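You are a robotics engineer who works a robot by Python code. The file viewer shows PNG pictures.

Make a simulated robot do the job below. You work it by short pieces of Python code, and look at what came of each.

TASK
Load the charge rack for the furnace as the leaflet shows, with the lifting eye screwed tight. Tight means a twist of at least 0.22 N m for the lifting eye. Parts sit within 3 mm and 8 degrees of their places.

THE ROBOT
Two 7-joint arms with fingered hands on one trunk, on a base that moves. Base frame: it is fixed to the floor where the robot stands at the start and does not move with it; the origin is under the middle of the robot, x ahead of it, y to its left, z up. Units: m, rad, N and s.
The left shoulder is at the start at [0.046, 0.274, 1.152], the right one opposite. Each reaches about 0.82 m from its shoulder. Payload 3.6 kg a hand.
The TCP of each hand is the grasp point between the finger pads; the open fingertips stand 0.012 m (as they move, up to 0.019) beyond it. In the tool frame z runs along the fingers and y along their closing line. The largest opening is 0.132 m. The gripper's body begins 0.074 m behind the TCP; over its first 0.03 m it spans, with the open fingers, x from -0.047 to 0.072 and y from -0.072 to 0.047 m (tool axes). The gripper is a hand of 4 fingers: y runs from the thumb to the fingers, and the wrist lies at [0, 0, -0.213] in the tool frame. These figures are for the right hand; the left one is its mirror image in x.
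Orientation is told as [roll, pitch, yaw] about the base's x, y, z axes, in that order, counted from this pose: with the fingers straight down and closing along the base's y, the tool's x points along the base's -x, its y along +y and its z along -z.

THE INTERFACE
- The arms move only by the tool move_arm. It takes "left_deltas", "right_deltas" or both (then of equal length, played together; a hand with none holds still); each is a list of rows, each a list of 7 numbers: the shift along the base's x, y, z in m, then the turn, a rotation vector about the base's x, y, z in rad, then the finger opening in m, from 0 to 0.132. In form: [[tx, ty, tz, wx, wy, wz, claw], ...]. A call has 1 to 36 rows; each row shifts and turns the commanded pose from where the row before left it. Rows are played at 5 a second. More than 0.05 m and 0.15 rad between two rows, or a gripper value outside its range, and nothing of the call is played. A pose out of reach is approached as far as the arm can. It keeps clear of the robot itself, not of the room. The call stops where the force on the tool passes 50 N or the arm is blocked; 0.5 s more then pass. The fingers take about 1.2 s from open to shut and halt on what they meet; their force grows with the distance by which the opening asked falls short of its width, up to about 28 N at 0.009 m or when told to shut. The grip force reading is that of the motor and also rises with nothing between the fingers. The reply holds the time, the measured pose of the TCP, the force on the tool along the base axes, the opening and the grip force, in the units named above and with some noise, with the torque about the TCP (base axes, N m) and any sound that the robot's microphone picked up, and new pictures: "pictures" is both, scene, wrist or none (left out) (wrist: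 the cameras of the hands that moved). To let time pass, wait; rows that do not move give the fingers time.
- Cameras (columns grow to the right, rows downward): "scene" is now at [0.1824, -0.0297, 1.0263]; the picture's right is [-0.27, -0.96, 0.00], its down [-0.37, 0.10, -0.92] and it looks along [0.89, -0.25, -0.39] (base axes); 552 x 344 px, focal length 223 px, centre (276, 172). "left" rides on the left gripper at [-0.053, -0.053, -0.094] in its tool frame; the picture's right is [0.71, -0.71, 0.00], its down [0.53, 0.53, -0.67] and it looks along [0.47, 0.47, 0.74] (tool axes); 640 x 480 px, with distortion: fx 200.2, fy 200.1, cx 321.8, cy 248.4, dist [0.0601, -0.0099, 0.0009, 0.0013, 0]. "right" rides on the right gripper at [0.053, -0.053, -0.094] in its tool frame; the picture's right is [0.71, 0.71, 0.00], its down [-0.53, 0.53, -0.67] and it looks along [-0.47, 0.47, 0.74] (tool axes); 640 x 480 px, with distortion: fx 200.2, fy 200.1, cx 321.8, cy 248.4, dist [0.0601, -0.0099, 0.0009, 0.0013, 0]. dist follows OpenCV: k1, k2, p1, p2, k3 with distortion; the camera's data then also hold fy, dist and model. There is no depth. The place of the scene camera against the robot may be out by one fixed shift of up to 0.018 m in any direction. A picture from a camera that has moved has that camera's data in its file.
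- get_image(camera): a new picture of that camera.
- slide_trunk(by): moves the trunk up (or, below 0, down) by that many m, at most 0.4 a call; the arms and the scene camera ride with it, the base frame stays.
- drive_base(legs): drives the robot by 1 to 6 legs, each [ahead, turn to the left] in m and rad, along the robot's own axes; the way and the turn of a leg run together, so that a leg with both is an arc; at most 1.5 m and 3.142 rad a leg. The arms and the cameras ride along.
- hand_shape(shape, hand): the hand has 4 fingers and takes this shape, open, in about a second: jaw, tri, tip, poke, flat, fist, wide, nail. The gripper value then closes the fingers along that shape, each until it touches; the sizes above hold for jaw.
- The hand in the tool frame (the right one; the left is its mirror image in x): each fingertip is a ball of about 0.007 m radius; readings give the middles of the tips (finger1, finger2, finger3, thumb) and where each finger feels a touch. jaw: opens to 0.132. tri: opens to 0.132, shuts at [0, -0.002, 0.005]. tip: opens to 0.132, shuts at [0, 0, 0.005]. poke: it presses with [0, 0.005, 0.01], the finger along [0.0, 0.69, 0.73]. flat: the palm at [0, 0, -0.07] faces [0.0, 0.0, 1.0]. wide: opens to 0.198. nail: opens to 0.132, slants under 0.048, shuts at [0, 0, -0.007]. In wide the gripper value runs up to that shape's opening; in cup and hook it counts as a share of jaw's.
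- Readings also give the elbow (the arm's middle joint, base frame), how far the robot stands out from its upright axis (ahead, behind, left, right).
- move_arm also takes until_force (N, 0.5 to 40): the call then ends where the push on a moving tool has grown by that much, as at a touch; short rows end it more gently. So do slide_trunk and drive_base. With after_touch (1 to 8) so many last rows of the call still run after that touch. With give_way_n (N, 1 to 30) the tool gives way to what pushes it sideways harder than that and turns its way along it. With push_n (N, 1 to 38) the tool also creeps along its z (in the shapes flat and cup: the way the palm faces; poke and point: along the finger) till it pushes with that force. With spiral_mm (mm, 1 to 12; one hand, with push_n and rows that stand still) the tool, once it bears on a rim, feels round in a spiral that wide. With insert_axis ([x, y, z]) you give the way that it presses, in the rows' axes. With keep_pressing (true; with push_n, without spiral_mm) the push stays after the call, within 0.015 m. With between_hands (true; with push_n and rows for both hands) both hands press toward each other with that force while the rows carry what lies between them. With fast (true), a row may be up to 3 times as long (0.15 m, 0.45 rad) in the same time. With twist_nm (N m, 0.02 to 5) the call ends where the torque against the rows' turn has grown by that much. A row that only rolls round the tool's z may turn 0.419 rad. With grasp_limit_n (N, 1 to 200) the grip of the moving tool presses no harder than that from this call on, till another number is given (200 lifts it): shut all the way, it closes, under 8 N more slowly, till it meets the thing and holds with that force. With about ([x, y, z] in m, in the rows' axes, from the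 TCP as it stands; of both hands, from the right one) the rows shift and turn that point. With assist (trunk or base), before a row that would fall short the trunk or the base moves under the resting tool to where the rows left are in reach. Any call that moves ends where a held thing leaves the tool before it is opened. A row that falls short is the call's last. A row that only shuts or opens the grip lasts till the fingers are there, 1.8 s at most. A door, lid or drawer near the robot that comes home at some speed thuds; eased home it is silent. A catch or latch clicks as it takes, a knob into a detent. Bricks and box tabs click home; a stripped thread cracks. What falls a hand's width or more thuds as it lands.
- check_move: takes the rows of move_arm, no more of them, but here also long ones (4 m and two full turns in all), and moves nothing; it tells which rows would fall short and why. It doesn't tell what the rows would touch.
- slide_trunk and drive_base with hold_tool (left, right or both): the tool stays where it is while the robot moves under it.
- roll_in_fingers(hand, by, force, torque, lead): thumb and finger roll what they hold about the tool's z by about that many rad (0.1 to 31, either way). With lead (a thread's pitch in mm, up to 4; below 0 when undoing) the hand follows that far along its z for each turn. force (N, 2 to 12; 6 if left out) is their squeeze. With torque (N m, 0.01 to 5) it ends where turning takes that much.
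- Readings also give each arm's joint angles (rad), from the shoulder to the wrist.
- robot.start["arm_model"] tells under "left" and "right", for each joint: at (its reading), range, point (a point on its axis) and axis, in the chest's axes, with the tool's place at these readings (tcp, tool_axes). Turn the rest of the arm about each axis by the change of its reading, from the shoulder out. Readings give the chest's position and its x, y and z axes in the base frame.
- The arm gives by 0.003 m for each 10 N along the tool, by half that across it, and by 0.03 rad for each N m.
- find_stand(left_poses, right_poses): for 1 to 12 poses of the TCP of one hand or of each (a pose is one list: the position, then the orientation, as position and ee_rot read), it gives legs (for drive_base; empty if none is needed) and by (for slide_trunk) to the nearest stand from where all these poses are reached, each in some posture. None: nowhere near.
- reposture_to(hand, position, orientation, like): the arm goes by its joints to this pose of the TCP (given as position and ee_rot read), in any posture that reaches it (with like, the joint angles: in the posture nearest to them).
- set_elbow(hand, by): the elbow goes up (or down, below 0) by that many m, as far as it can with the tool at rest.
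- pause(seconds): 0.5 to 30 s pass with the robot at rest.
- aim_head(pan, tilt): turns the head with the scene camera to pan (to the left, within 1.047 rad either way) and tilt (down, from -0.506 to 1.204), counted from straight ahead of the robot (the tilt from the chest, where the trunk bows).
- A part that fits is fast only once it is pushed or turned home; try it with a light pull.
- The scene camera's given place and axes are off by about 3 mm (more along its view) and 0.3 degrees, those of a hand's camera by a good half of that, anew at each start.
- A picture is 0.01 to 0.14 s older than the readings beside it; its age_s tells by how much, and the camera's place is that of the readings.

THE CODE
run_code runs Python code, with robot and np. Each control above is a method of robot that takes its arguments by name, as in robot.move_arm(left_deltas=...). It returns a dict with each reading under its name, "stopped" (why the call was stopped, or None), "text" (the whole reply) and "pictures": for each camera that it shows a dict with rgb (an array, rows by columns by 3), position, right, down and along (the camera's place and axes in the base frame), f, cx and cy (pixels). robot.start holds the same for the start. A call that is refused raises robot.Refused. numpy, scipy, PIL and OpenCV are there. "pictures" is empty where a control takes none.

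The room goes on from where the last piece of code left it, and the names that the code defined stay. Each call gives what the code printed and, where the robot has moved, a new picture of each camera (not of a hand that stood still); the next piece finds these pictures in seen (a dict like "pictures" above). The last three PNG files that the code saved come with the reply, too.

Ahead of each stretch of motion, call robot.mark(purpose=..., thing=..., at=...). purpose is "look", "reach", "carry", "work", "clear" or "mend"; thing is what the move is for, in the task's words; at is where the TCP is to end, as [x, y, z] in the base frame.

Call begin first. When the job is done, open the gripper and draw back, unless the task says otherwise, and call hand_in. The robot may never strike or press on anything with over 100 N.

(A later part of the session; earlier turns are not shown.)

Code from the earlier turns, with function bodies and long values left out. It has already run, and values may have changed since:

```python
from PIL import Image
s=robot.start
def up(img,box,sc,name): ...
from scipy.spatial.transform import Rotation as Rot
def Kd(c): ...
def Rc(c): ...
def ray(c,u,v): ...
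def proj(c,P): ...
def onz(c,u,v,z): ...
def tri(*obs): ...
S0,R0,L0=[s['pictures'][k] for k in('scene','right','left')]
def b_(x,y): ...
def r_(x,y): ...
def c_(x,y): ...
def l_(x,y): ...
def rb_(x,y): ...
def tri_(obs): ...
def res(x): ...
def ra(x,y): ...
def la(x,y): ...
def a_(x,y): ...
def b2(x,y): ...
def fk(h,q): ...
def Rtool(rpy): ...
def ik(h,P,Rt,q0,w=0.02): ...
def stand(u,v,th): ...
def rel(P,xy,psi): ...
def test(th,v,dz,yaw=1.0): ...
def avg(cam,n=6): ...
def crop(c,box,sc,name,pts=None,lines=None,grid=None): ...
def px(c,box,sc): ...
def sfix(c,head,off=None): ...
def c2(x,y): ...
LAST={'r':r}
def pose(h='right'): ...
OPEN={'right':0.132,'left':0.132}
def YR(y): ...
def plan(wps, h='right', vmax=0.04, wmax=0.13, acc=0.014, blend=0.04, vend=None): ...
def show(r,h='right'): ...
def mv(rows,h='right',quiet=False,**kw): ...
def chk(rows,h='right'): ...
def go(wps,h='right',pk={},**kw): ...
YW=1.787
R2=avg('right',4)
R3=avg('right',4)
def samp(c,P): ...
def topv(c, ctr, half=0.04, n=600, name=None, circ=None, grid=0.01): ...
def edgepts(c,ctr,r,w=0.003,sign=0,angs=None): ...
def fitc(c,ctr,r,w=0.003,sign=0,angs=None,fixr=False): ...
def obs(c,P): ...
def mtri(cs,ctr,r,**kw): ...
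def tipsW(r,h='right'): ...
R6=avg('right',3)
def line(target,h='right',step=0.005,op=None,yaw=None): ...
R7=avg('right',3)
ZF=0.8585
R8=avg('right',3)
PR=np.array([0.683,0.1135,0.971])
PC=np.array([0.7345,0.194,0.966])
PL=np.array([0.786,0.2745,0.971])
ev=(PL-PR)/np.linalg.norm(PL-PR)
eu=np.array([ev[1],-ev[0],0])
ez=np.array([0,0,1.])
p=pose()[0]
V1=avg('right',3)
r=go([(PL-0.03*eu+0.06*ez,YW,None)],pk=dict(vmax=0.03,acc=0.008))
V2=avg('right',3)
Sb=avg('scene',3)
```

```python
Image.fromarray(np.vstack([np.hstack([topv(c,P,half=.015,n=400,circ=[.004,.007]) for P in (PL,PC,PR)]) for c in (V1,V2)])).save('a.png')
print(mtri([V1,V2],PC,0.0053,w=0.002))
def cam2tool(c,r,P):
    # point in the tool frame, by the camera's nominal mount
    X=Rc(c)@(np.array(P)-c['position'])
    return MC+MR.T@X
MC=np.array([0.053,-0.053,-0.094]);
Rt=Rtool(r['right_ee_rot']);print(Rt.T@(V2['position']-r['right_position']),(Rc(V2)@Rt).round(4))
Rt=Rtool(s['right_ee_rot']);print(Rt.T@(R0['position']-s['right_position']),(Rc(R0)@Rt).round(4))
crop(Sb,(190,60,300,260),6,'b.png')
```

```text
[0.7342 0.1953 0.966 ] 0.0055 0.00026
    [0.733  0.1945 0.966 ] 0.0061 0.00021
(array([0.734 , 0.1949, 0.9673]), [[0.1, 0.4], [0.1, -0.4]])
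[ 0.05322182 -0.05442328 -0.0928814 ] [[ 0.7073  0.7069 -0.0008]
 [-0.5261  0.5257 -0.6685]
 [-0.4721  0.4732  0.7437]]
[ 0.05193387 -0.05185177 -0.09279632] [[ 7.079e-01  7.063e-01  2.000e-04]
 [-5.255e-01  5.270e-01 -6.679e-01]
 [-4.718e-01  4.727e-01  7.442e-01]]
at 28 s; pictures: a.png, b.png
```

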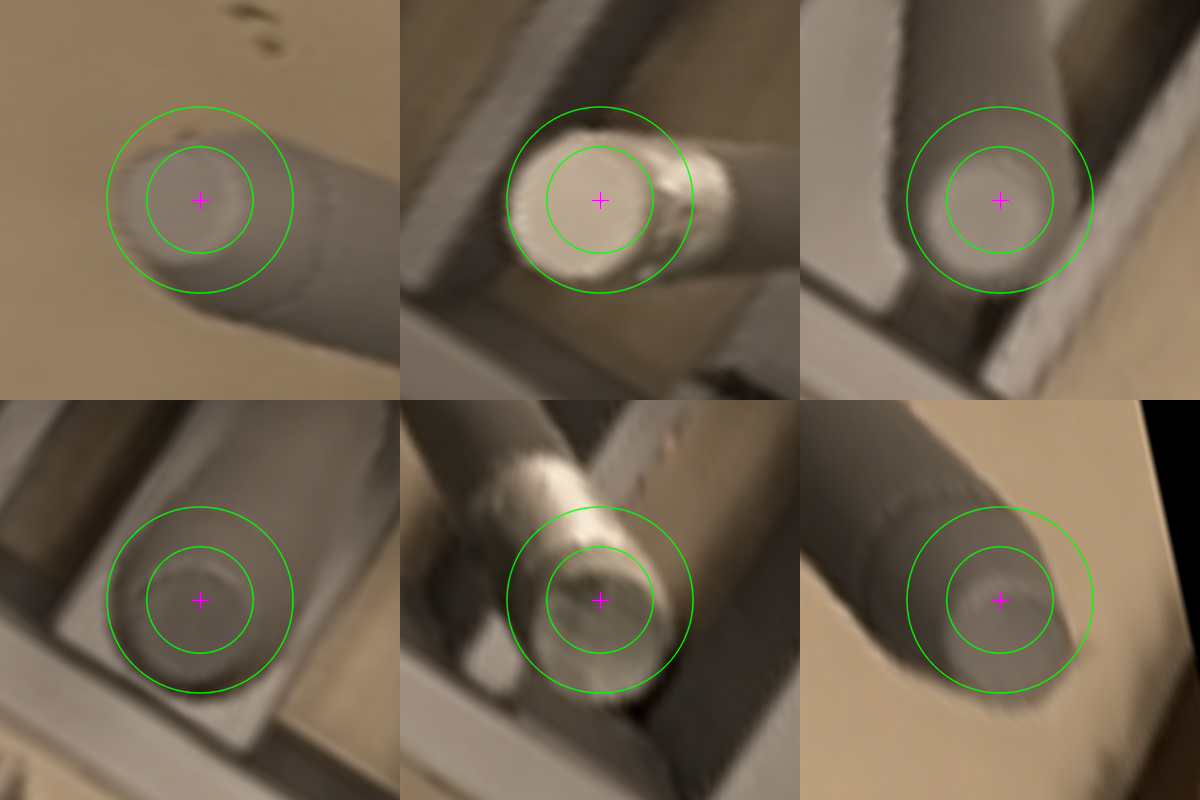

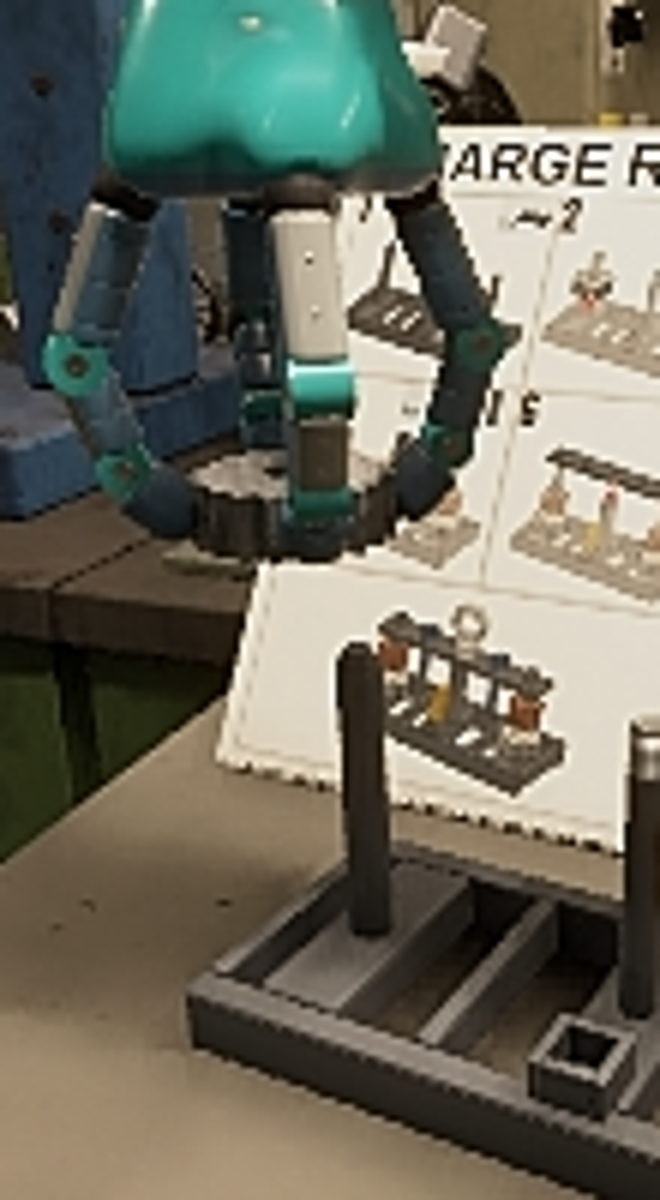

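```python
g=[robot.get_image(camera='right') for i in range(3)]
print(g[0].keys());print([x.get('right_position') for x in g],[x['pictures']['right']['position'] for x in g])
def tv(c,ctr,half,n,x,y):
    k=2*half/(n-1);m=(n-1)/2
    return obs(c,[ctr[0]-(y-m)*k,ctr[1]-(x-m)*k,ctr[2]])
print('PL',tri(tv(V1,PL,.015,400,184,207),tv(V2,PL,.015,400,190,225)))
print('PC',tri(tv(V1,PC,.015,400,179,206),tv(V2,PC,.015,400,199,237)))
print('PR',tri(tv(V1,PR,.015,400,186,217),tv(V2,PR,.015,400,206,245)))
MR=np.array([[.7071,.7071,0],[-.526,.526,-.6683],[-.4726,.4726,.7439]])
def tcp_from_cam(c):
    Rt=Rc(c).T@MR;return c['position']-Rt@np.array([0.0527,-0.0527,-0.0935]),Rt
for c in(R2,R3,R6,R7,R8,V1,V2):print(tcp_from_cam(c)[0].round(4))
```

```text
dict_keys(['stopped', 'text', 'taken', 'pictures'])
[None, None, None] [array([0.8247, 0.2493, 1.1241]), array([0.8247, 0.2493, 1.1241]), array([0.8247, 0.2493, 1.1241])]
PL (array([0.7848, 0.2747, 0.9723]), [[0.2, 0.6], [0.0, -0.6]])
PC (array([0.7336, 0.1947, 0.9686]), [[0.1, 0.7], [0.3, -0.8]])
PR (array([0.682 , 0.1148, 0.9731]), [[-0.1, 0.6], [0.5, -0.7]])
[ 0.55   -0.1096  1.0825]
[ 0.5308 -0.149   0.9407]
[ 0.5518 -0.1461  0.9001]
[ 0.5513 -0.1455  0.8708]
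[ 0.5511 -0.146   0.8758]
[0.671  0.1575 1.0464]
[0.7622 0.2895 1.0304]
at 28 s; pictures: none, as the robot has not moved
```

```python
CMD={'right':[np.array([0.7618,0.2894,1.0308]),Rot.from_euler('z',YW)],'left':[np.array(r['left_position']),Rot.from_euler('xyz',r['left_ee_rot'])]}
def pose(h='right'): return CMD[h][0].copy(),CMD[h][1]
LOG=[]
def mv(rows,h='right',quiet=False,**kw):
    kw.setdefault('pictures','wrist')
    r=robot.move_arm(**{h+'_deltas':rows},**kw);LAST['r']=r;OPEN[h]=rows[-1][6]
    A=np.array(rows);p0,R0_=CMD[h];meas=np.array(r[h+'_position'])
    c=r['pictures'].get(h)
    if c is not None and h=='right': meas=(meas+tcp_from_cam(c)[0])/2
    path=np.vstack([p0,p0+np.cumsum(A[:,:3],0)]);Rs=[R0_]
    for w in A[:,3:6]:Rs.append(Rot.from_rotvec(w)*Rs[-1])
    if any(k in kw for k in('push_n','give_way_n','spiral_mm','about')): CMD[h]=[meas,Rs[-1]]
    elif r['stopped'] is None: CMD[h]=[path[-1],Rs[-1]]
    else:
        best=None
        for i in range(len(A)):
            d=path[i+1]-path[i];a=np.clip((meas-path[i])@d/max(d@d,1e-12),0,1);q=path[i]+a*d;e=np.linalg.norm(q-meas)
            if best is None or e<best[0]:best=(e,q,Rot.from_rotvec(A[i,3:6]*a)*Rs[i])
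        CMD[h]=[best[1],best[2]]
    LOG.append((CMD[h][0].copy(),meas,r[h+'_wrist_force']))
    if not quiet: show(r,h);print('   cmd',CMD[h][0].round(4),'meas-cmd mm',((meas-CMD[h][0])*1e3).round(1))
    return r
def show(r,h='right'):
    print('t',r['clock'],'stop',(r['stopped'] or '')[:70],'| p',r[h+'_position'],'rot',r[h+'_ee_rot'],'F',r.get(h+'_mean force',r[h+'_wrist_force']),'T',r[h+'_torque'],'gap',r[h+'_finger_gap'],'gf',r[h+'_grasp_force'])
    print('   tips',r[h+'_fingertips'],'q',r[h+'_joint angles'])
    known=('stopped','text','clock','pictures','trunk travel left (down, up)','robot x, y, heading','stands out','chest position','chest axes','head pan, tilt')
    std=('position','ee_rot','wrist_force','torque','finger_gap','grasp_force','shape','fingertips','joint angles','elbow','mean force')
    for k,v in r.items():
        if k in known or any(k==a+'_'+b for a in('left','right') for b in std) or 'joints allow' in k or k.startswith('stopped in'):continue
        print('  ',k,':',v)
T=pose()[0]+[0.0223,-0.0155,0]
r=go([((T[0],T[1],1.005),YW,None)],pk=dict(vmax=0.012,acc=0.005))
Sc=avg('scene',3)
r=mv(line((T[0],T[1],0.970)),until_force=4)
Sd=avg('scene',3)
Image.fromarray(np.hstack([crop(c,(205,90,295,240),6,None) for c in(Sc,Sd)])).save('a.png')
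```

```text
t 29.1 stop  | p [0.7825, 0.2755, 1.0049] rot [-0.007, -0.003, 1.792] F [1.1, 0.7, -2.8] T [-0.04, 0.0, -0.01] gap 0.0509 gf 19.5
   tips [[0.0304, 0.0008, 0.0044], [0.0005, 0.0283, 0.0038], [-0.0292, -0.0001, 0.0049], [-0.0004, -0.031, 0.0038]] q [1.506, 0.487, -1.312, 1.141, -1.567, 1.511, 0.901]
   right_touch : [[0.0262, -0.0008, 0.0043], [0.0008, 0.0241, 0.0042], [-0.0245, -0.0003, 0.0031], [-0.0002, -0.0267, 0.0043]]
   cmd [0.7841 0.2739 1.005 ] meas-cmd mm [-0.7  1.5  0.4]
t 30.8 stop  | p [0.7833, 0.2759, 0.9703] rot [-0.007, -0.003, 1.792] F [-2.6, 0.5, -1.5] T [-0.02, 0.0, 0.04] gap 0.0507 gf 19.8
   tips [[0.0304, 0.0008, 0.0044], [0.0005, 0.0283, 0.0038], [-0.0292, -0.0001, 0.0049], [-0.0004, -0.031, 0.0038]] q [1.457, 0.463, -1.339, 1.121, -1.599, 1.459, 0.892]
   right_touch : [[0.0257, -0.0002, 0.0039], [0.0, 0.0249, 0.0037], [-0.0259, 0.0004, 0.0039], [-0.0002, -0.0276, 0.0033]]
   cmd [0.7841 0.2739 0.97  ] meas-cmd mm [0.2 0.9 0.1]
at 31 s; pictures: scene, right, a.png
```

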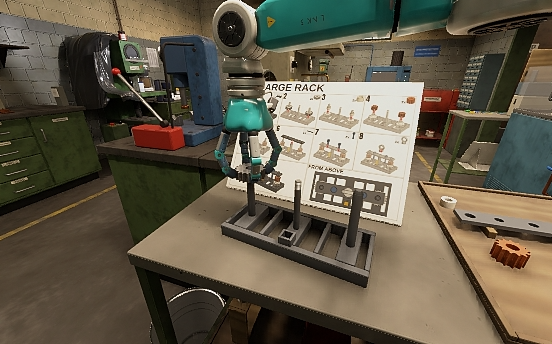

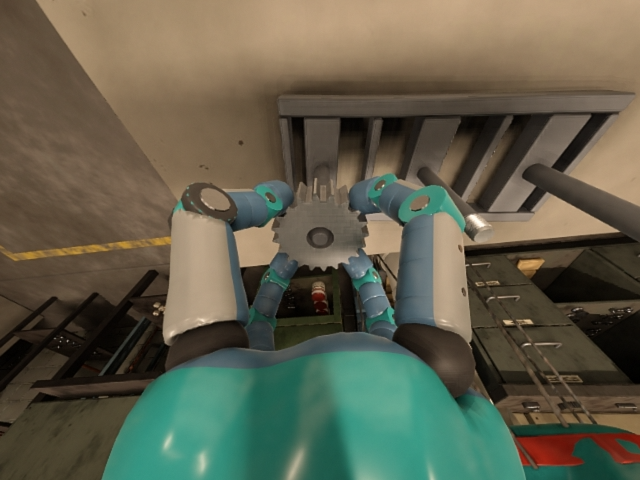

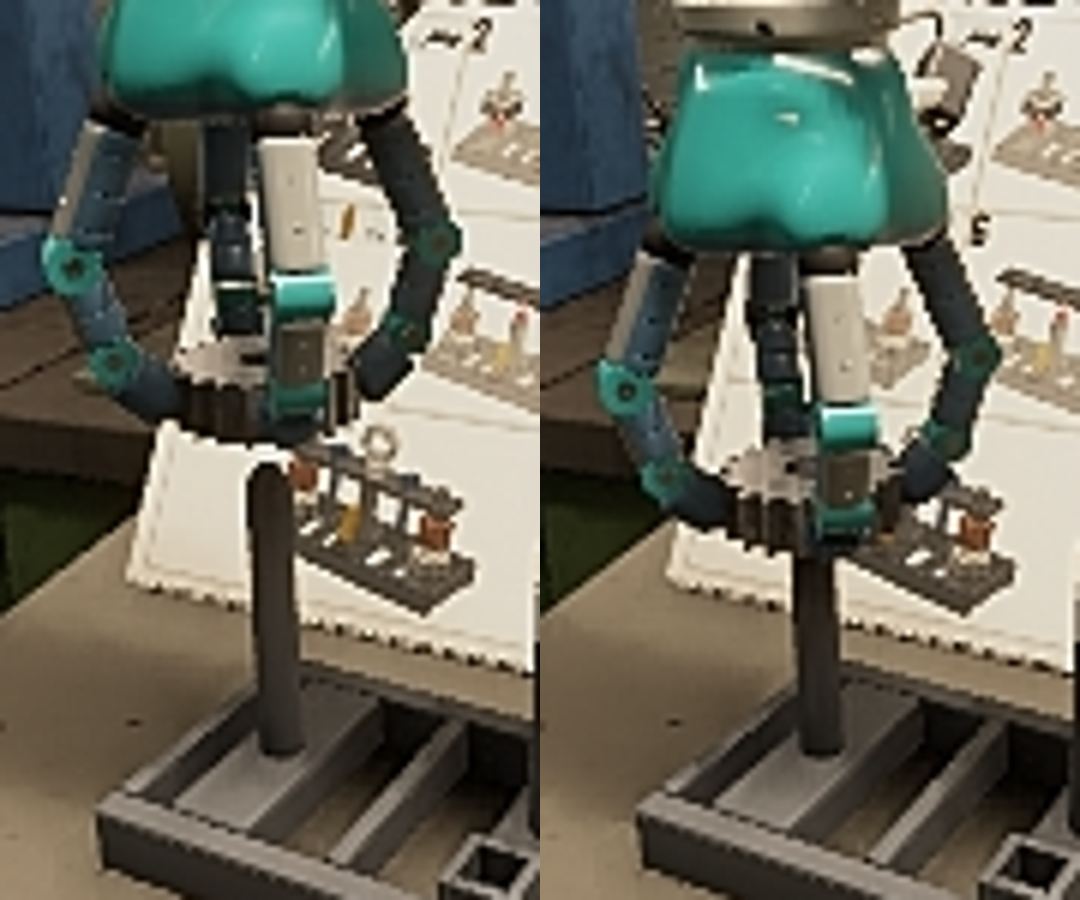

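```python
p=pose()[0]
rows=line(p+[-0.001,0.0002,-0.005])+[[0,0,-0.005,0,0,0,0.]]*16
r=mv(rows,until_force=4)
Se=avg('scene',3);V3=avg('right',3)
crop(Se,(205,110,305,250),8,'a.png')
```

```text
t 34.8 stop stopped in row 18 (right hand): the force on the tool changed by as mu | p [0.7818, 0.2744, 0.8988] rot [-0.007, -0.003, 1.792] F [-0.2, 0.1, -0.9] T [0.0, 0.01, 0.02] gap 0.0507 gf 19.8
   tips [[0.0304, 0.0008, 0.0044], [0.0005, 0.0283, 0.0038], [-0.0292, -0.0001, 0.0049], [-0.0004, -0.031, 0.0038]] q [1.361, 0.389, -1.389, 1.025, -1.656, 1.351, 0.855]
   right_touch : [[0.0256, -0.0002, 0.004], [-0.0001, 0.0233, 0.0043], [-0.0249, -0.0002, 0.0043], [0.0001, -0.0273, 0.0036]]
   cmd [0.7831 0.2741 0.8987] meas-cmd mm [-0.3  0.5  0. ]
at 35 s; pictures: scene, right, a.png
```

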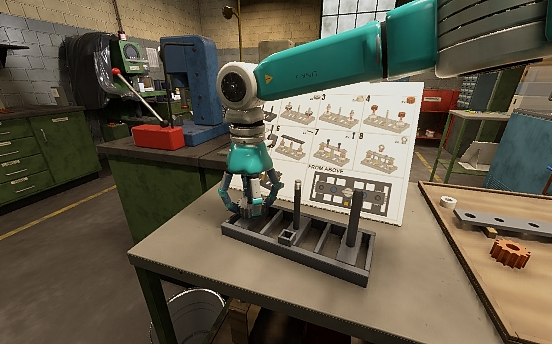

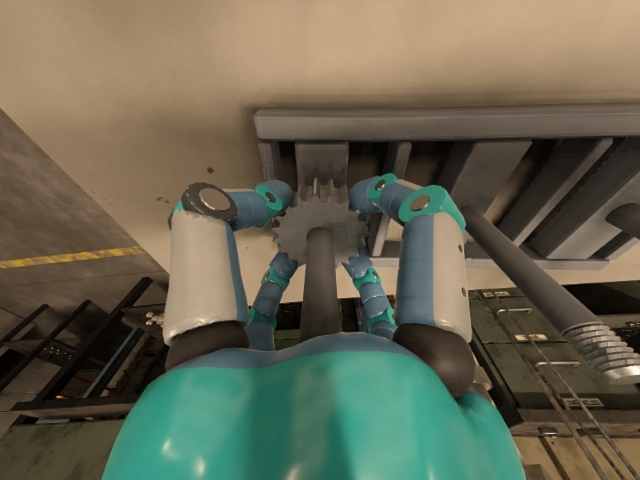

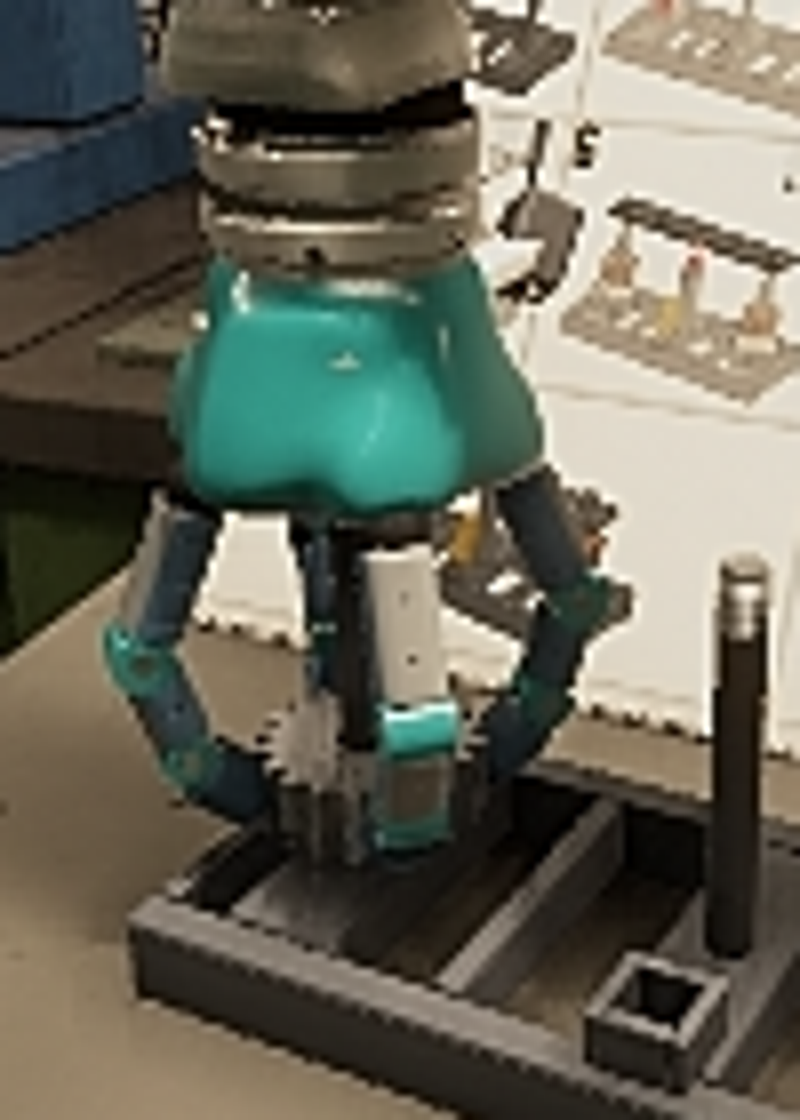

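```python
robot.mark(purpose='clear',thing='first gear',at=[0.783,0.274,1.03])
r=mv([[0,0,0,0,0,0,0.076]])
V4=avg('right',3)
p=pose()[0]
r=go([((p[0],p[1],1.02),None,None)],pk=dict(vmax=0.02,acc=0.007))
V5=avg('right',3)
robot.mark(purpose='reach',thing='second gear',at=[0.5335,-0.2865,0.875])
r=go([((0.74,0.22,1.06),None,None),((0.545,-0.295,1.05),YW,None)],pk=dict(vmax=0.04,acc=0.01))
R9=avg('right',4)
crop(R9,(120,0,600,280),3,'a.png');crop(V5,(220,40,640,280),3,'b.png')
```

```text
t 36.2 stop  | p [0.7825, 0.2746, 0.8985] rot [-0.005, -0.001, 1.792] F [0.27, 0.42, 0.76] T [-0.04, 0.03, 0.0] gap 0.0754 gf 0.1
   tips [[0.0438, -0.0005, 0.0047], [-0.0009, 0.0441, 0.0049], [-0.0445, -0.0004, 0.0051], [-0.0006, -0.0436, 0.0052]] q [1.361, 0.391, -1.389, 1.026, -1.656, 1.351, 0.855]
   cmd [0.7831 0.2741 0.8987] meas-cmd mm [-0.1  0.3 -0.2]
t 38.2 stop  | p [0.7825, 0.275, 1.0209] rot [-0.005, -0.003, 1.792] F [-0.4, 0.5, 0.0] T [-0.01, 0.02, 0.01] gap 0.0756 gf 0.1
   tips [[0.0438, -0.0005, 0.0047], [-0.0001, 0.0456, 0.0058], [-0.0445, -0.0004, 0.0051], [0.0001, -0.045, 0.005]] q [1.531, 0.496, -1.306, 1.145, -1.548, 1.532, 0.902]
   cmd [0.7831 0.2741 1.02  ] meas-cmd mm [-0.2  1.   0.7]
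t 42.5 stop  | p [0.5434, -0.295, 1.051] rot [-0.007, -0.003, 1.792] F [0.6, -0.1, 0.0] T [0.06, -0.01, 0.04] gap 0.0756 gf 0.0
   tips [[0.0438, -0.0005, 0.0047], [-0.0001, 0.0456, 0.0058], [-0.0445, -0.0004, 0.0051], [0.0001, -0.045, 0.005]] q [1.042, 2.309, -1.475, 1.997, -1.189, 1.138, -0.195]
   cmd [ 0.545 -0.295  1.05 ] meas-cmd mm [-0.7  0.6  0.9]
at 42 s; pictures: scene, right, a.png, b.png
```

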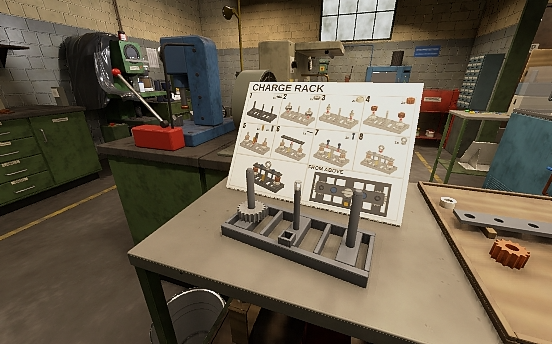

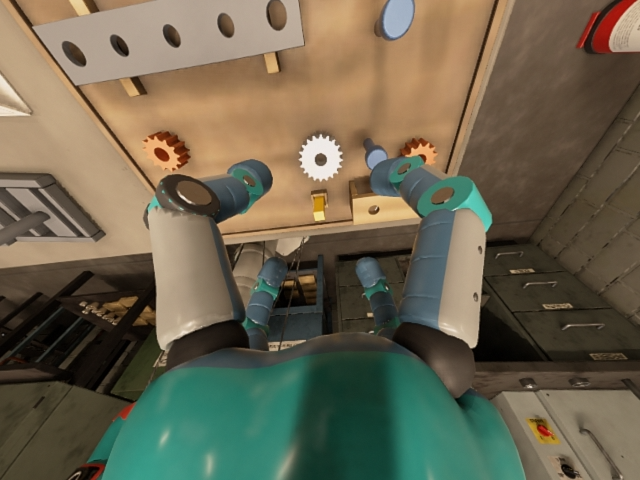

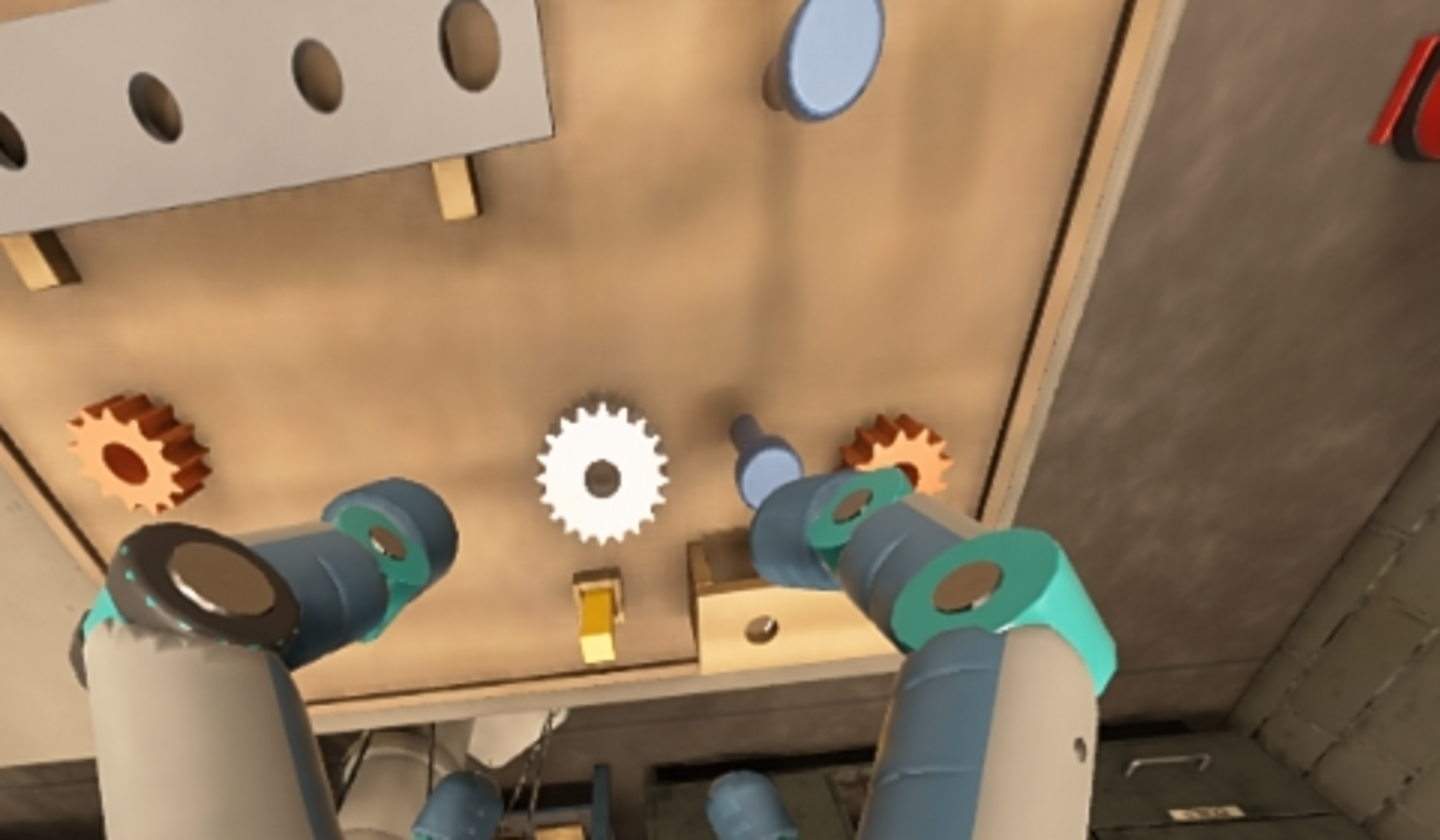

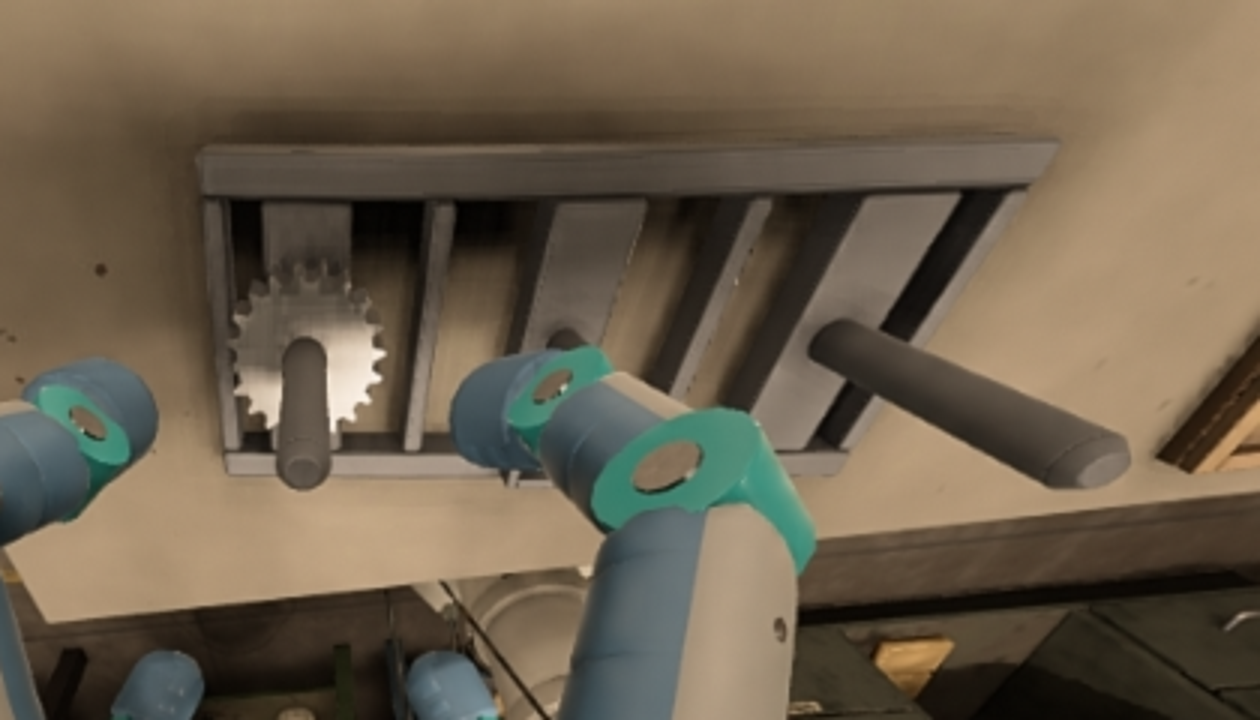

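```python
E=px(R9,(120,0),3);F3=px(R3,(0,0),2);F2=px(R2,(0,0),2)
print('g2',fitc(R9,(0.5335,-0.2865,0.8765),0.008,sign=1),fitc(R3,(0.5335,-0.2865,0.8765),0.008,sign=1))
print('pin2 top',tri(E(770,475),b2(970,179)),'foot',onz(*E(745,428),ZF))
print('pin1 top',tri(E(835,52),r_(535,652)),tri(E(835,52),b2(929,130)),'foot',onz(*E(782,85),ZF))
print('yellow top',tri(E(597,648),F3(1008,378)),tri(E(597,648),F2(943,55)))
print('stand corner',tri(E(697,597),r_(875,612)),tri(E(700,673),r_(952,574)),tri(E(697,597),F3(1241,279)))
print('stand far corners',onz(*r_(668,286),0.913),onz(*r_(765,227),0.913))
print('stand foot',onz(*E(688,542),ZF),onz(*F3(1078,241),ZF))
print('o2',onz(*E(900,478),0.882),onz(*r_(711,388),0.882))
print('o1',mtri([R9,R2,R3,R8],(0.642,-0.1245,0.882),0.008,sign=1))
Image.fromarray(np.hstack([topv(c,(0.51,-0.32,0.913),half=.12,n=720) for c in (R9,R0)])).save('a.png')
```

```text
g2 (array([ 0.53573342, -0.28432352,  0.8765    ]), np.float64(0.007692442663483926), np.float64(0.0001134701717506178)) (array([ 0.5343645 , -0.28482143,  0.8765    ]), np.float64(0.007922753741760595), np.float64(4.000449325705403e-05))
pin2 top (array([ 0.5156, -0.3437,  0.9186]), [[0.7, 0.1], [-0.5, 0.1]]) foot [ 0.51546791 -0.34357849  0.8585    ]
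pin1 top (array([ 0.5982, -0.3919,  0.9208]), [[2.1, -1.6], [1.0, 0.6]]) (array([ 0.5981, -0.391 ,  0.9191]), [[0.3, 0.0], [-0.1, 0.0]]) foot [ 0.59814069 -0.39036149  0.8585    ]
yellow top (array([ 0.4868, -0.2511,  0.9156]), [[0.0, 0.2], [0.0, -0.5]]) (array([ 0.4861, -0.2513,  0.9157]), [[0.5, 0.6], [-1.2, -0.4]])
stand corner (array([ 0.4835, -0.3005,  0.9115]), [[0.9, -0.3], [0.5, 0.6]]) (array([ 0.4471, -0.2848,  0.9108]), [[1.3, -0.4], [0.8, 1.0]]) (array([ 0.4854, -0.2998,  0.9144]), [[-0.0, -0.1], [-0.0, 0.3]])
stand far corners [ 0.4388039  -0.40134904  0.913     ] [ 0.40114359 -0.38480437  0.913     ]
stand foot [ 0.48408604 -0.30073546  0.8585    ] [ 0.48275747 -0.30228117  0.8585    ]
o2 [ 0.47139954 -0.38838021  0.882     ] [ 0.46879958 -0.38895645  0.882     ]
    [ 0.6423 -0.124   0.882 ] 0.0078 8e-05
    [ 0.6415 -0.1261  0.882 ] 0.0079 8e-05
    [ 0.6416 -0.1241  0.882 ] 0.008 4e-05
    [ 0.6414 -0.1226  0.882 ] 0.0083 3e-05
o1 (array([ 0.6409, -0.126 ,  0.8854]), [[0.5, 1.1], [-0.2, 0.7], [-0.1, -1.5], [-0.4, -3.6]])
at 42 s; pictures: a.png
```

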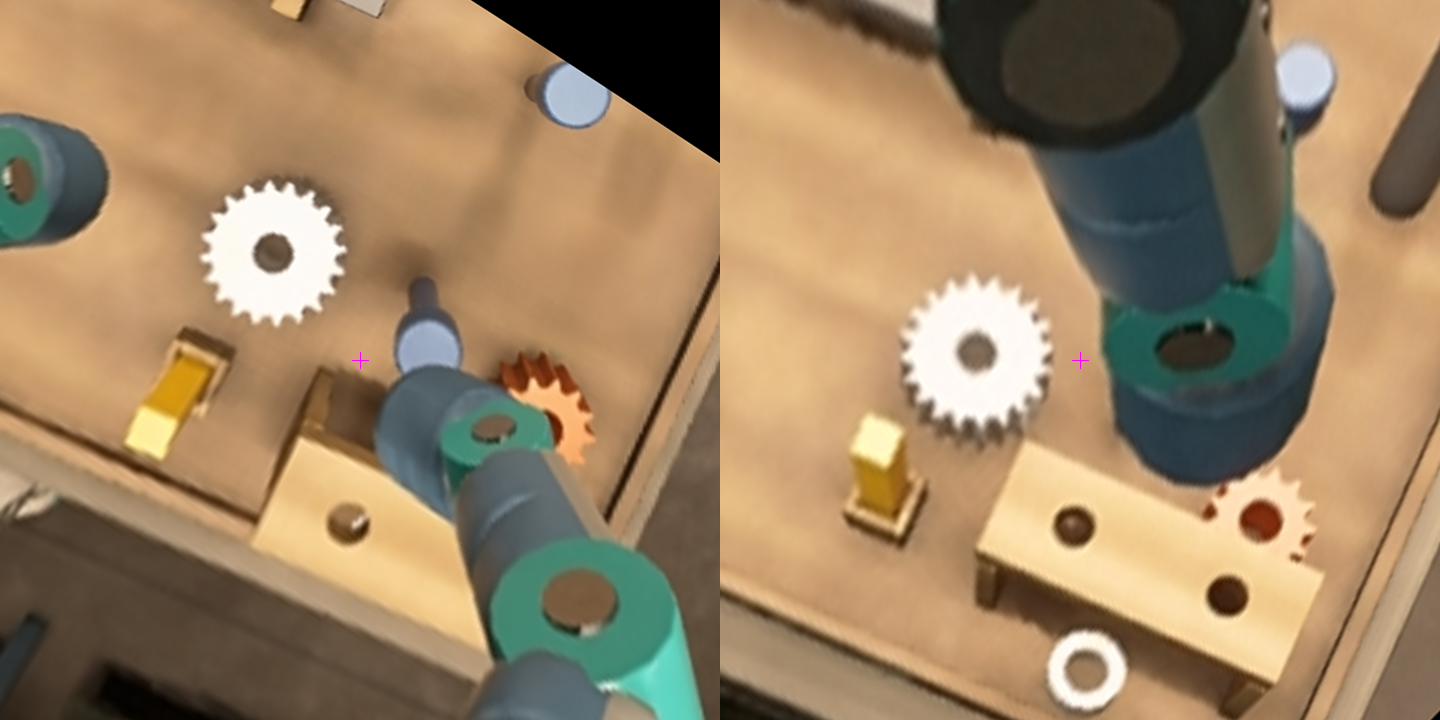

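```python
TC=dict(R9);TC.update(position=np.array([0.0527,-0.0527,-0.0935]),right=MR[0],down=MR[1],along=MR[2])
def onplane(u,v,ax,val):
    d=ray(TC,u,v);return TC['position']+d*(val-TC['position'][ax])/d[ax]
data={0.073:[(195,194),(196,141),(449,193),(452,138)],
      0.0565:[(177,188),(225,163),(459,191),(427,154)],
      0.0492:[(186,190),(242,176),(448,193),(412,163)],
      0.0445:[(194,192.5),(249,180),(442,195),(404,168)],
      0.0305:[(208,197),(270,197),(419,202),(380,185)]}
for k,v in data.items():
    print(k,[onplane(*v[i],0,0.0085)[1:].round(4).tolist() for i in(0,1)],[onplane(*v[i],1,-0.0085)[[0,2]].round(4).tolist() for i in(2,3)])
crop(Sb,(190,70,285,165),12,'a.png')
```

```text
0.073 [[-0.0588, -0.0406], [-0.069, -0.0169]] [[0.0588, -0.0403], [0.0701, -0.017]]
0.0565 [[-0.0624, -0.0425], [-0.0589, -0.0165]] [[0.0607, -0.0418], [0.0625, -0.015]]
0.0492 [[-0.0608, -0.0413], [-0.0522, -0.0164]] [[0.0587, -0.04], [0.0573, -0.0133]]
0.0445 [[-0.0592, -0.0403], [-0.0494, -0.0154]] [[0.0574, -0.0393], [0.0543, -0.0125]]
0.0305 [[-0.056, -0.0386], [-0.0394, -0.0158]] [[0.0517, -0.0361], [0.0437, -0.011]]
at 42 s; pictures: a.png
```

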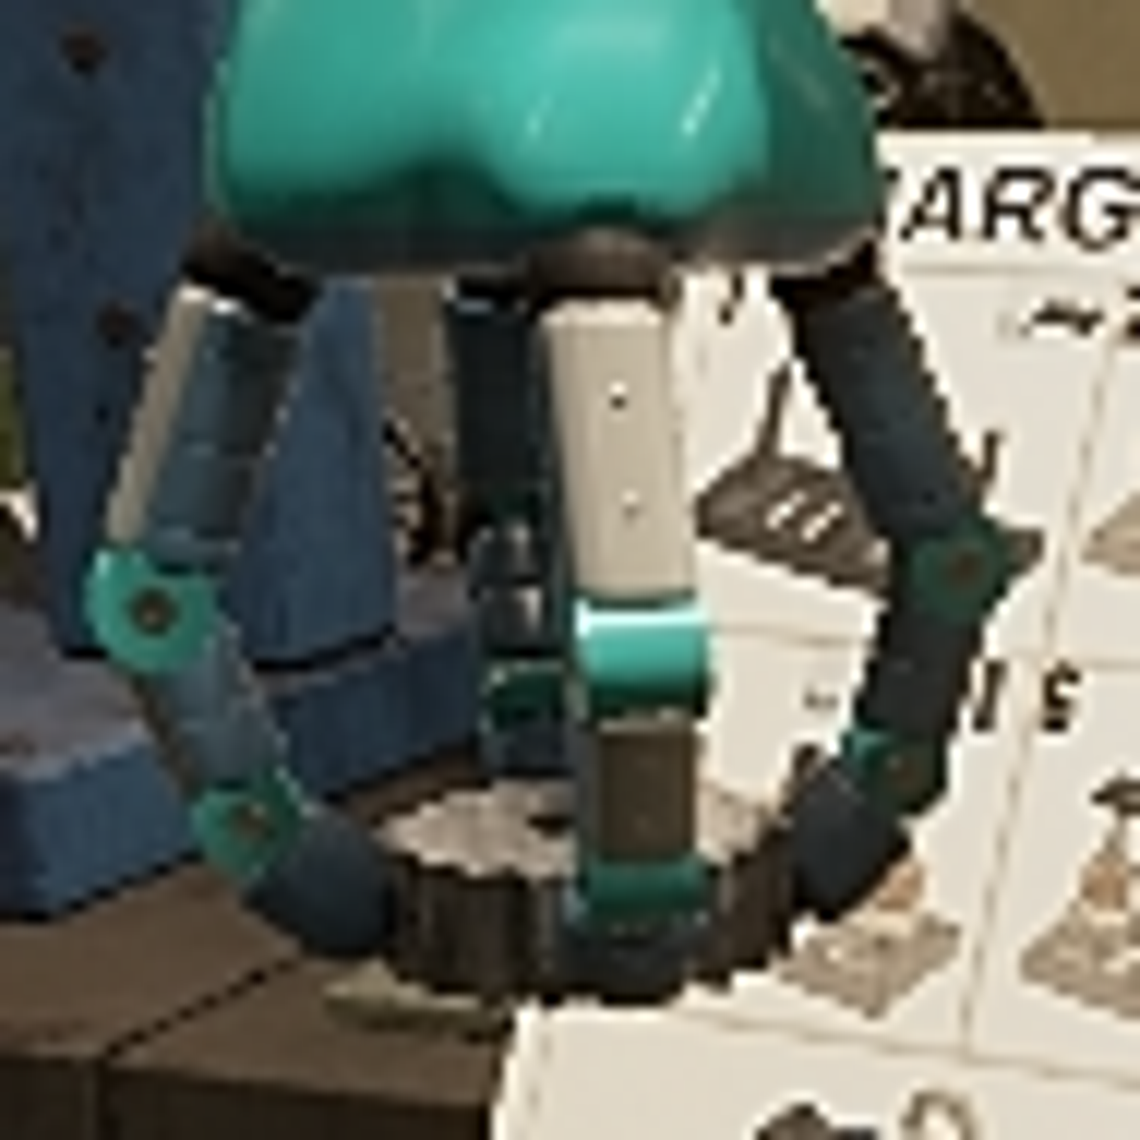

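```python
tt=[0.007,0.0305,0.0445,0.049,0.0565,0.073];kk=[0.044,0.054,0.058,0.060,0.061,0.061];dd=[0.026,0.044,0.053,0.056,0.061,0.070]
def finger(t,n=5):
    J=np.array([[0.04,-0.082],[np.interp(t,tt,kk),-0.039],[np.interp(t,tt,dd),-0.013],[t,0.005]])
    return np.vstack([J[i]+np.linspace(0,1,n)[:,None]*(J[i+1]-J[i]) for i in range(3)])
def polyd(Q,poly):
    poly=np.array(poly);d=np.full(len(Q),9.);ins=np.ones(len(Q),bool);sg=[]
    for i in range(len(poly)):
        a,b=poly[i],poly[(i+1)%len(poly)];e=b-a;tq=np.clip((Q-a)@e/(e@e),0,1)
        d=np.minimum(d,np.linalg.norm(Q-a-tq[:,None]*e,axis=1));sg.append(e[0]*(Q-a)[:,1]-e[1]*(Q-a)[:,0]>0)
    sg=np.array(sg);ins=sg.all(0)|(~sg).all(0)
    return np.where(ins,-d,d)
STAND=[(0.4845,-0.3005),(0.4475,-0.2845),(0.401,-0.385),(0.439,-0.401)]
OBS={'yellow':((0.4865,-0.2512),0.008,0.916),'holder':((0.4865,-0.2512),0.015,0.872),'pin2':((0.5155,-0.3437),0.011,0.919),'pin1':((0.598,-0.391),0.011,0.919),'stand':(STAND,0,0.913),'o2':((0.470,-0.3885),0.021,0.884),'g2':((0.535,-0.2845),0.029,0.8765)}
def clear(H,yaw,t,names,tilt=None,fing=(0,1,2,3)):
    Rt=Rtool([0,0,yaw]);Rt=Rt if tilt is None else Rot.from_rotvec(tilt).as_matrix()@Rt
    pts=[]
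    for k in fing:
        f=finger(t[k] if np.ndim(t) else t)
        a=[(1,0),(0,1),(-1,0),(0,-1)][k];pts.append(np.c_[f[:,0]*a[0],f[:,0]*a[1],f[:,1]])
    P=np.vstack(pts)@Rt.T+H;out={}
    for nme in names:
        g,rad,top=OBS[nme]
        d=polyd(P[:,:2],g) if nme=='stand' else np.linalg.norm(P[:,:2]-g,axis=1)-rad
        dz=np.maximum(P[:,2]-top,0);out[nme]=float(np.min(np.where(dz>0,np.hypot(np.maximum(d,0),dz),d))-0.009)
    return out
best=[]
for off in(0.0,0.008,0.012,0.016,0.02):
  b=[]
  for ang in np.radians(np.arange(-40,70,10)):
    for yaw in np.radians(np.arange(60,150,3)):
        t=0.029+0.009+0.004+off*max(abs(np.cos(ang-yaw)),abs(np.sin(ang-yaw)))
        H=np.array([0.535+off*np.cos(ang),-0.2845+off*np.sin(ang),0.876])
        c=clear(H,yaw,t,['yellow','holder','pin2','stand'])
        b.append((round(min(c.values()),4),round(np.degrees(ang)),round(np.degrees(yaw)),round(t,4),{k:round(v,4) for k,v in c.items()}))
  b.sort(key=lambda x:-x[0]);print(off,b[0]);print('    ',b[3])
```

```text
0.0 (0.0005, -40, 93, np.float64(0.042), {'yellow': 0.0188, 'holder': 0.0121, 'pin2': 0.0026, 'stand': 0.0005})
     (0.0005, -10, 93, np.float64(0.042), {'yellow': 0.0188, 'holder': 0.0121, 'pin2': 0.0026, 'stand': 0.0005})
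0.008 (0.0071, 20, 90, np.float64(0.0495), {'yellow': 0.0136, 'holder': 0.0072, 'pin2': 0.0071, 'stand': 0.0075})
     (0.0062, -10, 123, np.float64(0.0479), {'yellow': 0.0114, 'holder': 0.0065, 'pin2': 0.0136, 'stand': 0.0062})
0.012 (0.0093, -10, 123, np.float64(0.0508), {'yellow': 0.0144, 'holder': 0.0093, 'pin2': 0.0108, 'stand': 0.0096})
     (0.0079, 10, 90, np.float64(0.0538), {'yellow': 0.0142, 'holder': 0.0079, 'pin2': 0.0113, 'stand': 0.0084})
0.016 (0.0111, 20, 126, np.float64(0.0574), {'yellow': 0.018, 'holder': 0.0111, 'pin2': 0.0123, 'stand': 0.0114})
     (0.0103, 0, 123, np.float64(0.0554), {'yellow': 0.019, 'holder': 0.0128, 'pin2': 0.0103, 'stand': 0.0122})
0.02 (0.0117, 30, 129, np.float64(0.0618), {'yellow': 0.0195, 'holder': 0.0126, 'pin2': 0.0117, 'stand': 0.0134})
     (0.0115, 20, 126, np.float64(0.0612), {'yellow': 0.0219, 'holder': 0.0149, 'pin2': 0.0115, 'stand': 0.0133})
at 42 s; pictures: none, as the robot has not moved
```

```python
H=np.array([0.535+0.0138,-0.2845+0.0015,0.8755]);y2=np.radians(124)
print(clear(H,y2,0.055,['yellow','holder','pin2','stand','g2']))
robot.mark(purpose='reach',thing='second gear',at=H.round(4).tolist())
r=go([((H[0],H[1],0.945),y2,0.096)],pk=dict(vmax=0.02,acc=0.005,wmax=0.08))
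R10=avg('right',3)
print(fitc(R10,(0.535,-0.2845,0.8765),0.008,sign=1))
Image.fromarray(np.hstack([topv(R10,(0.535,-0.2845,z),half=.1,n=700,circ=[.029]) for z in (0.8765,0.916)])).save('a.png')
```

```text
{'yellow': 0.016869081718775596, 'holder': 0.010429748818680641, 'pin2': 0.01171032662301543, 'stand': 0.010520193270218527, 'g2': 0.005208148951196373}
t 44.6 stop  | p [0.5473, -0.2825, 0.9442] rot [-0.004, -0.007, 2.166] F [0.3, -0.2, -0.3] T [0.0, -0.02, 0.0] gap 0.0953 gf 0.0
   tips [[0.0545, 0.0, 0.0049], [0.0005, 0.054, 0.0046], [-0.0542, 0.0001, 0.0047], [0.0004, -0.055, 0.0066]] q [0.929, 2.114, -1.646, 1.997, -1.34, 0.829, -0.442]
   cmd [ 0.5488 -0.283   0.945 ] meas-cmd mm [-0.7  0.9 -0.6]
(array([ 0.53514169, -0.28377036,  0.8765    ]), np.float64(0.007841881047278199), np.float64(4.119052408567715e-05))
at 45 s; pictures: scene, right, a.png
```

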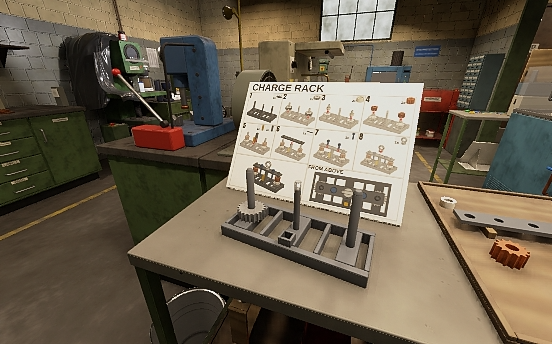

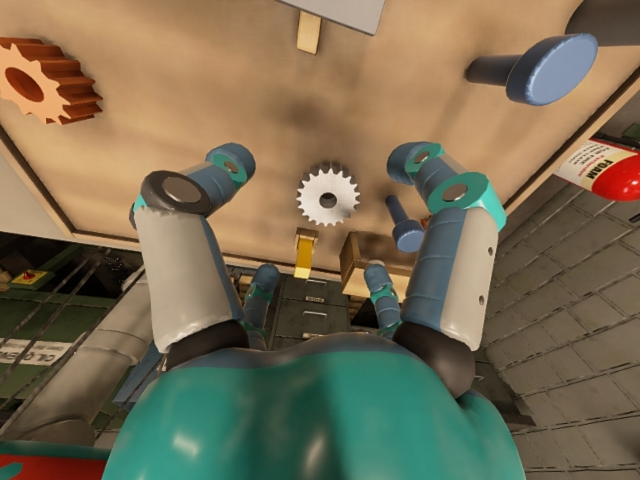

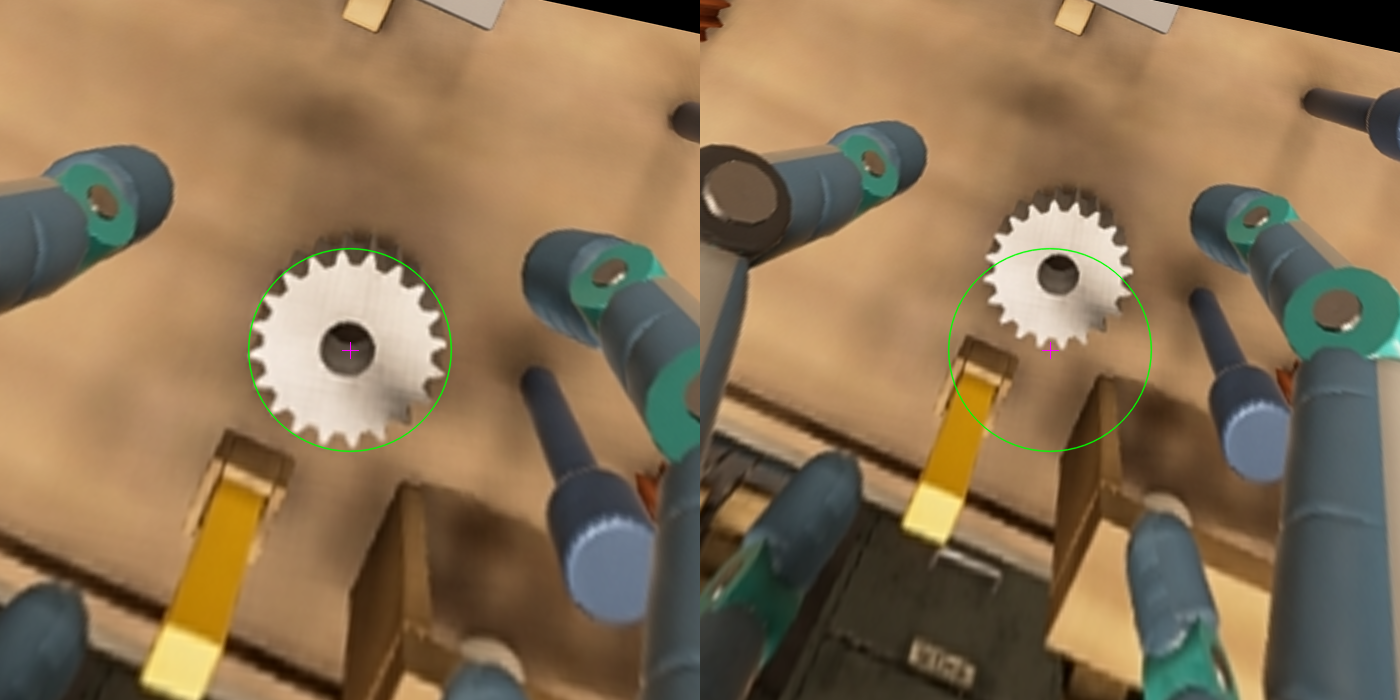

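```python
r=mv(line(H,step=0.0035),until_force=3)
R11=avg('right',3)
print(fitc(R11,(0.535,-0.2845,0.8765),0.008,sign=1))
```

```text
t 49.1 stop  | p [0.5475, -0.2823, 0.8743] rot [-0.005, -0.004, 2.164] F [0.2, 0.6, 0.5] T [0.06, 0.0, 0.01] gap 0.0953 gf 0.0
   tips [[0.0545, 0.0, 0.0049], [0.0005, 0.054, 0.0046], [-0.0542, 0.0001, 0.0047], [0.0004, -0.055, 0.0066]] q [0.829, 1.946, -1.716, 1.915, -1.426, 0.648, -0.368]
   cmd [ 0.5488 -0.283   0.8755] meas-cmd mm [-0.5  0.9 -0.8]
(array([ 0.53523002, -0.28395324,  0.8765    ]), np.float64(0.007924054162171821), np.float64(4.6805528955337454e-05))
at 49 s; pictures: scene, right
```

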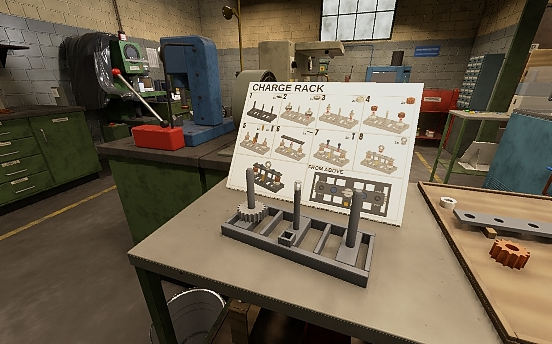

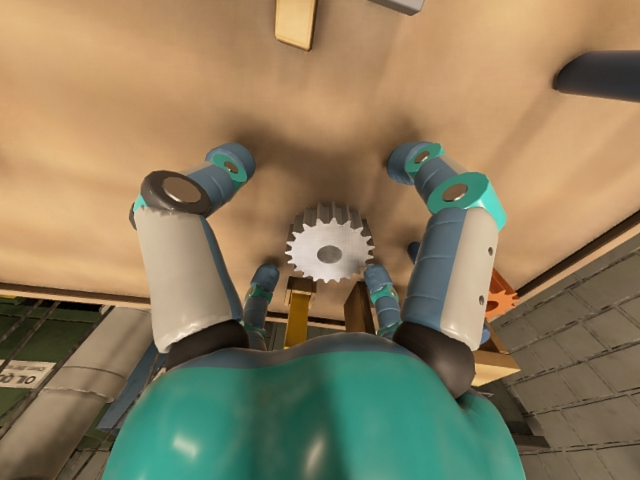

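```python
r=mv([[-0.001,0,0,0,0,0,0.086],[-0.001,0,0,0,0,0,0.076],[-0.001,0,0,0,0,0,0.066],[0,0,0,0,0,0,0.056],[0,0,0,0,0,0,0.0]],grasp_limit_n=20)
R12=avg('right',3)
def inhand(c,zt,r0,guess=(0,0),**kw):
    T=dict(c);T.update(position=np.array([0.0527,-0.0527,-0.0935]),right=MR[0],down=MR[1],along=MR[2])
    return fitc(T,(guess[0],guess[1],zt),r0,**kw)
tp=np.array(r['right_fingertips'])
print(inhand(R12,-0.0015,0.008,guess=((tp[0,0]+tp[2,0])/2,(tp[1,1]+tp[3,1])/2),sign=1),'gear1 was',inhand(R8,-0.0015,0.008,sign=1))
```

```text
t 51.2 stop  | p [0.5439, -0.282, 0.8745] rot [-0.005, -0.004, 2.164] F [-0.69, 0.12, 0.53] T [-0.02, 0.04, -0.02] gap 0.0502 gf 19.6
   tips [[0.029, 0.0, 0.0036], [-0.0003, 0.0301, 0.0033], [-0.0297, -0.0003, 0.0043], [0.0004, -0.0292, 0.0038]] q [0.824, 1.953, -1.717, 1.922, -1.429, 0.641, -0.368]
   right_touch : [[0.0256, -0.0005, 0.0041], [0.0, 0.0257, 0.0043], [-0.0268, -0.0001, 0.0032], [-0.0001, -0.0261, 0.0034]]
   cmd [ 0.5458 -0.283   0.8755] meas-cmd mm [-1.5  0.6 -0.4]
(array([-0.00112019,  0.00015982, -0.0015    ]), np.float64(0.007948635902622809), np.float64(6.66850929747349e-05)) gear1 was (array([-0.00084372, -0.00077283, -0.0015    ]), np.float64(0.008047448467972625), np.float64(3.539328003681442e-05))
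at 51 s; pictures: scene, right
```

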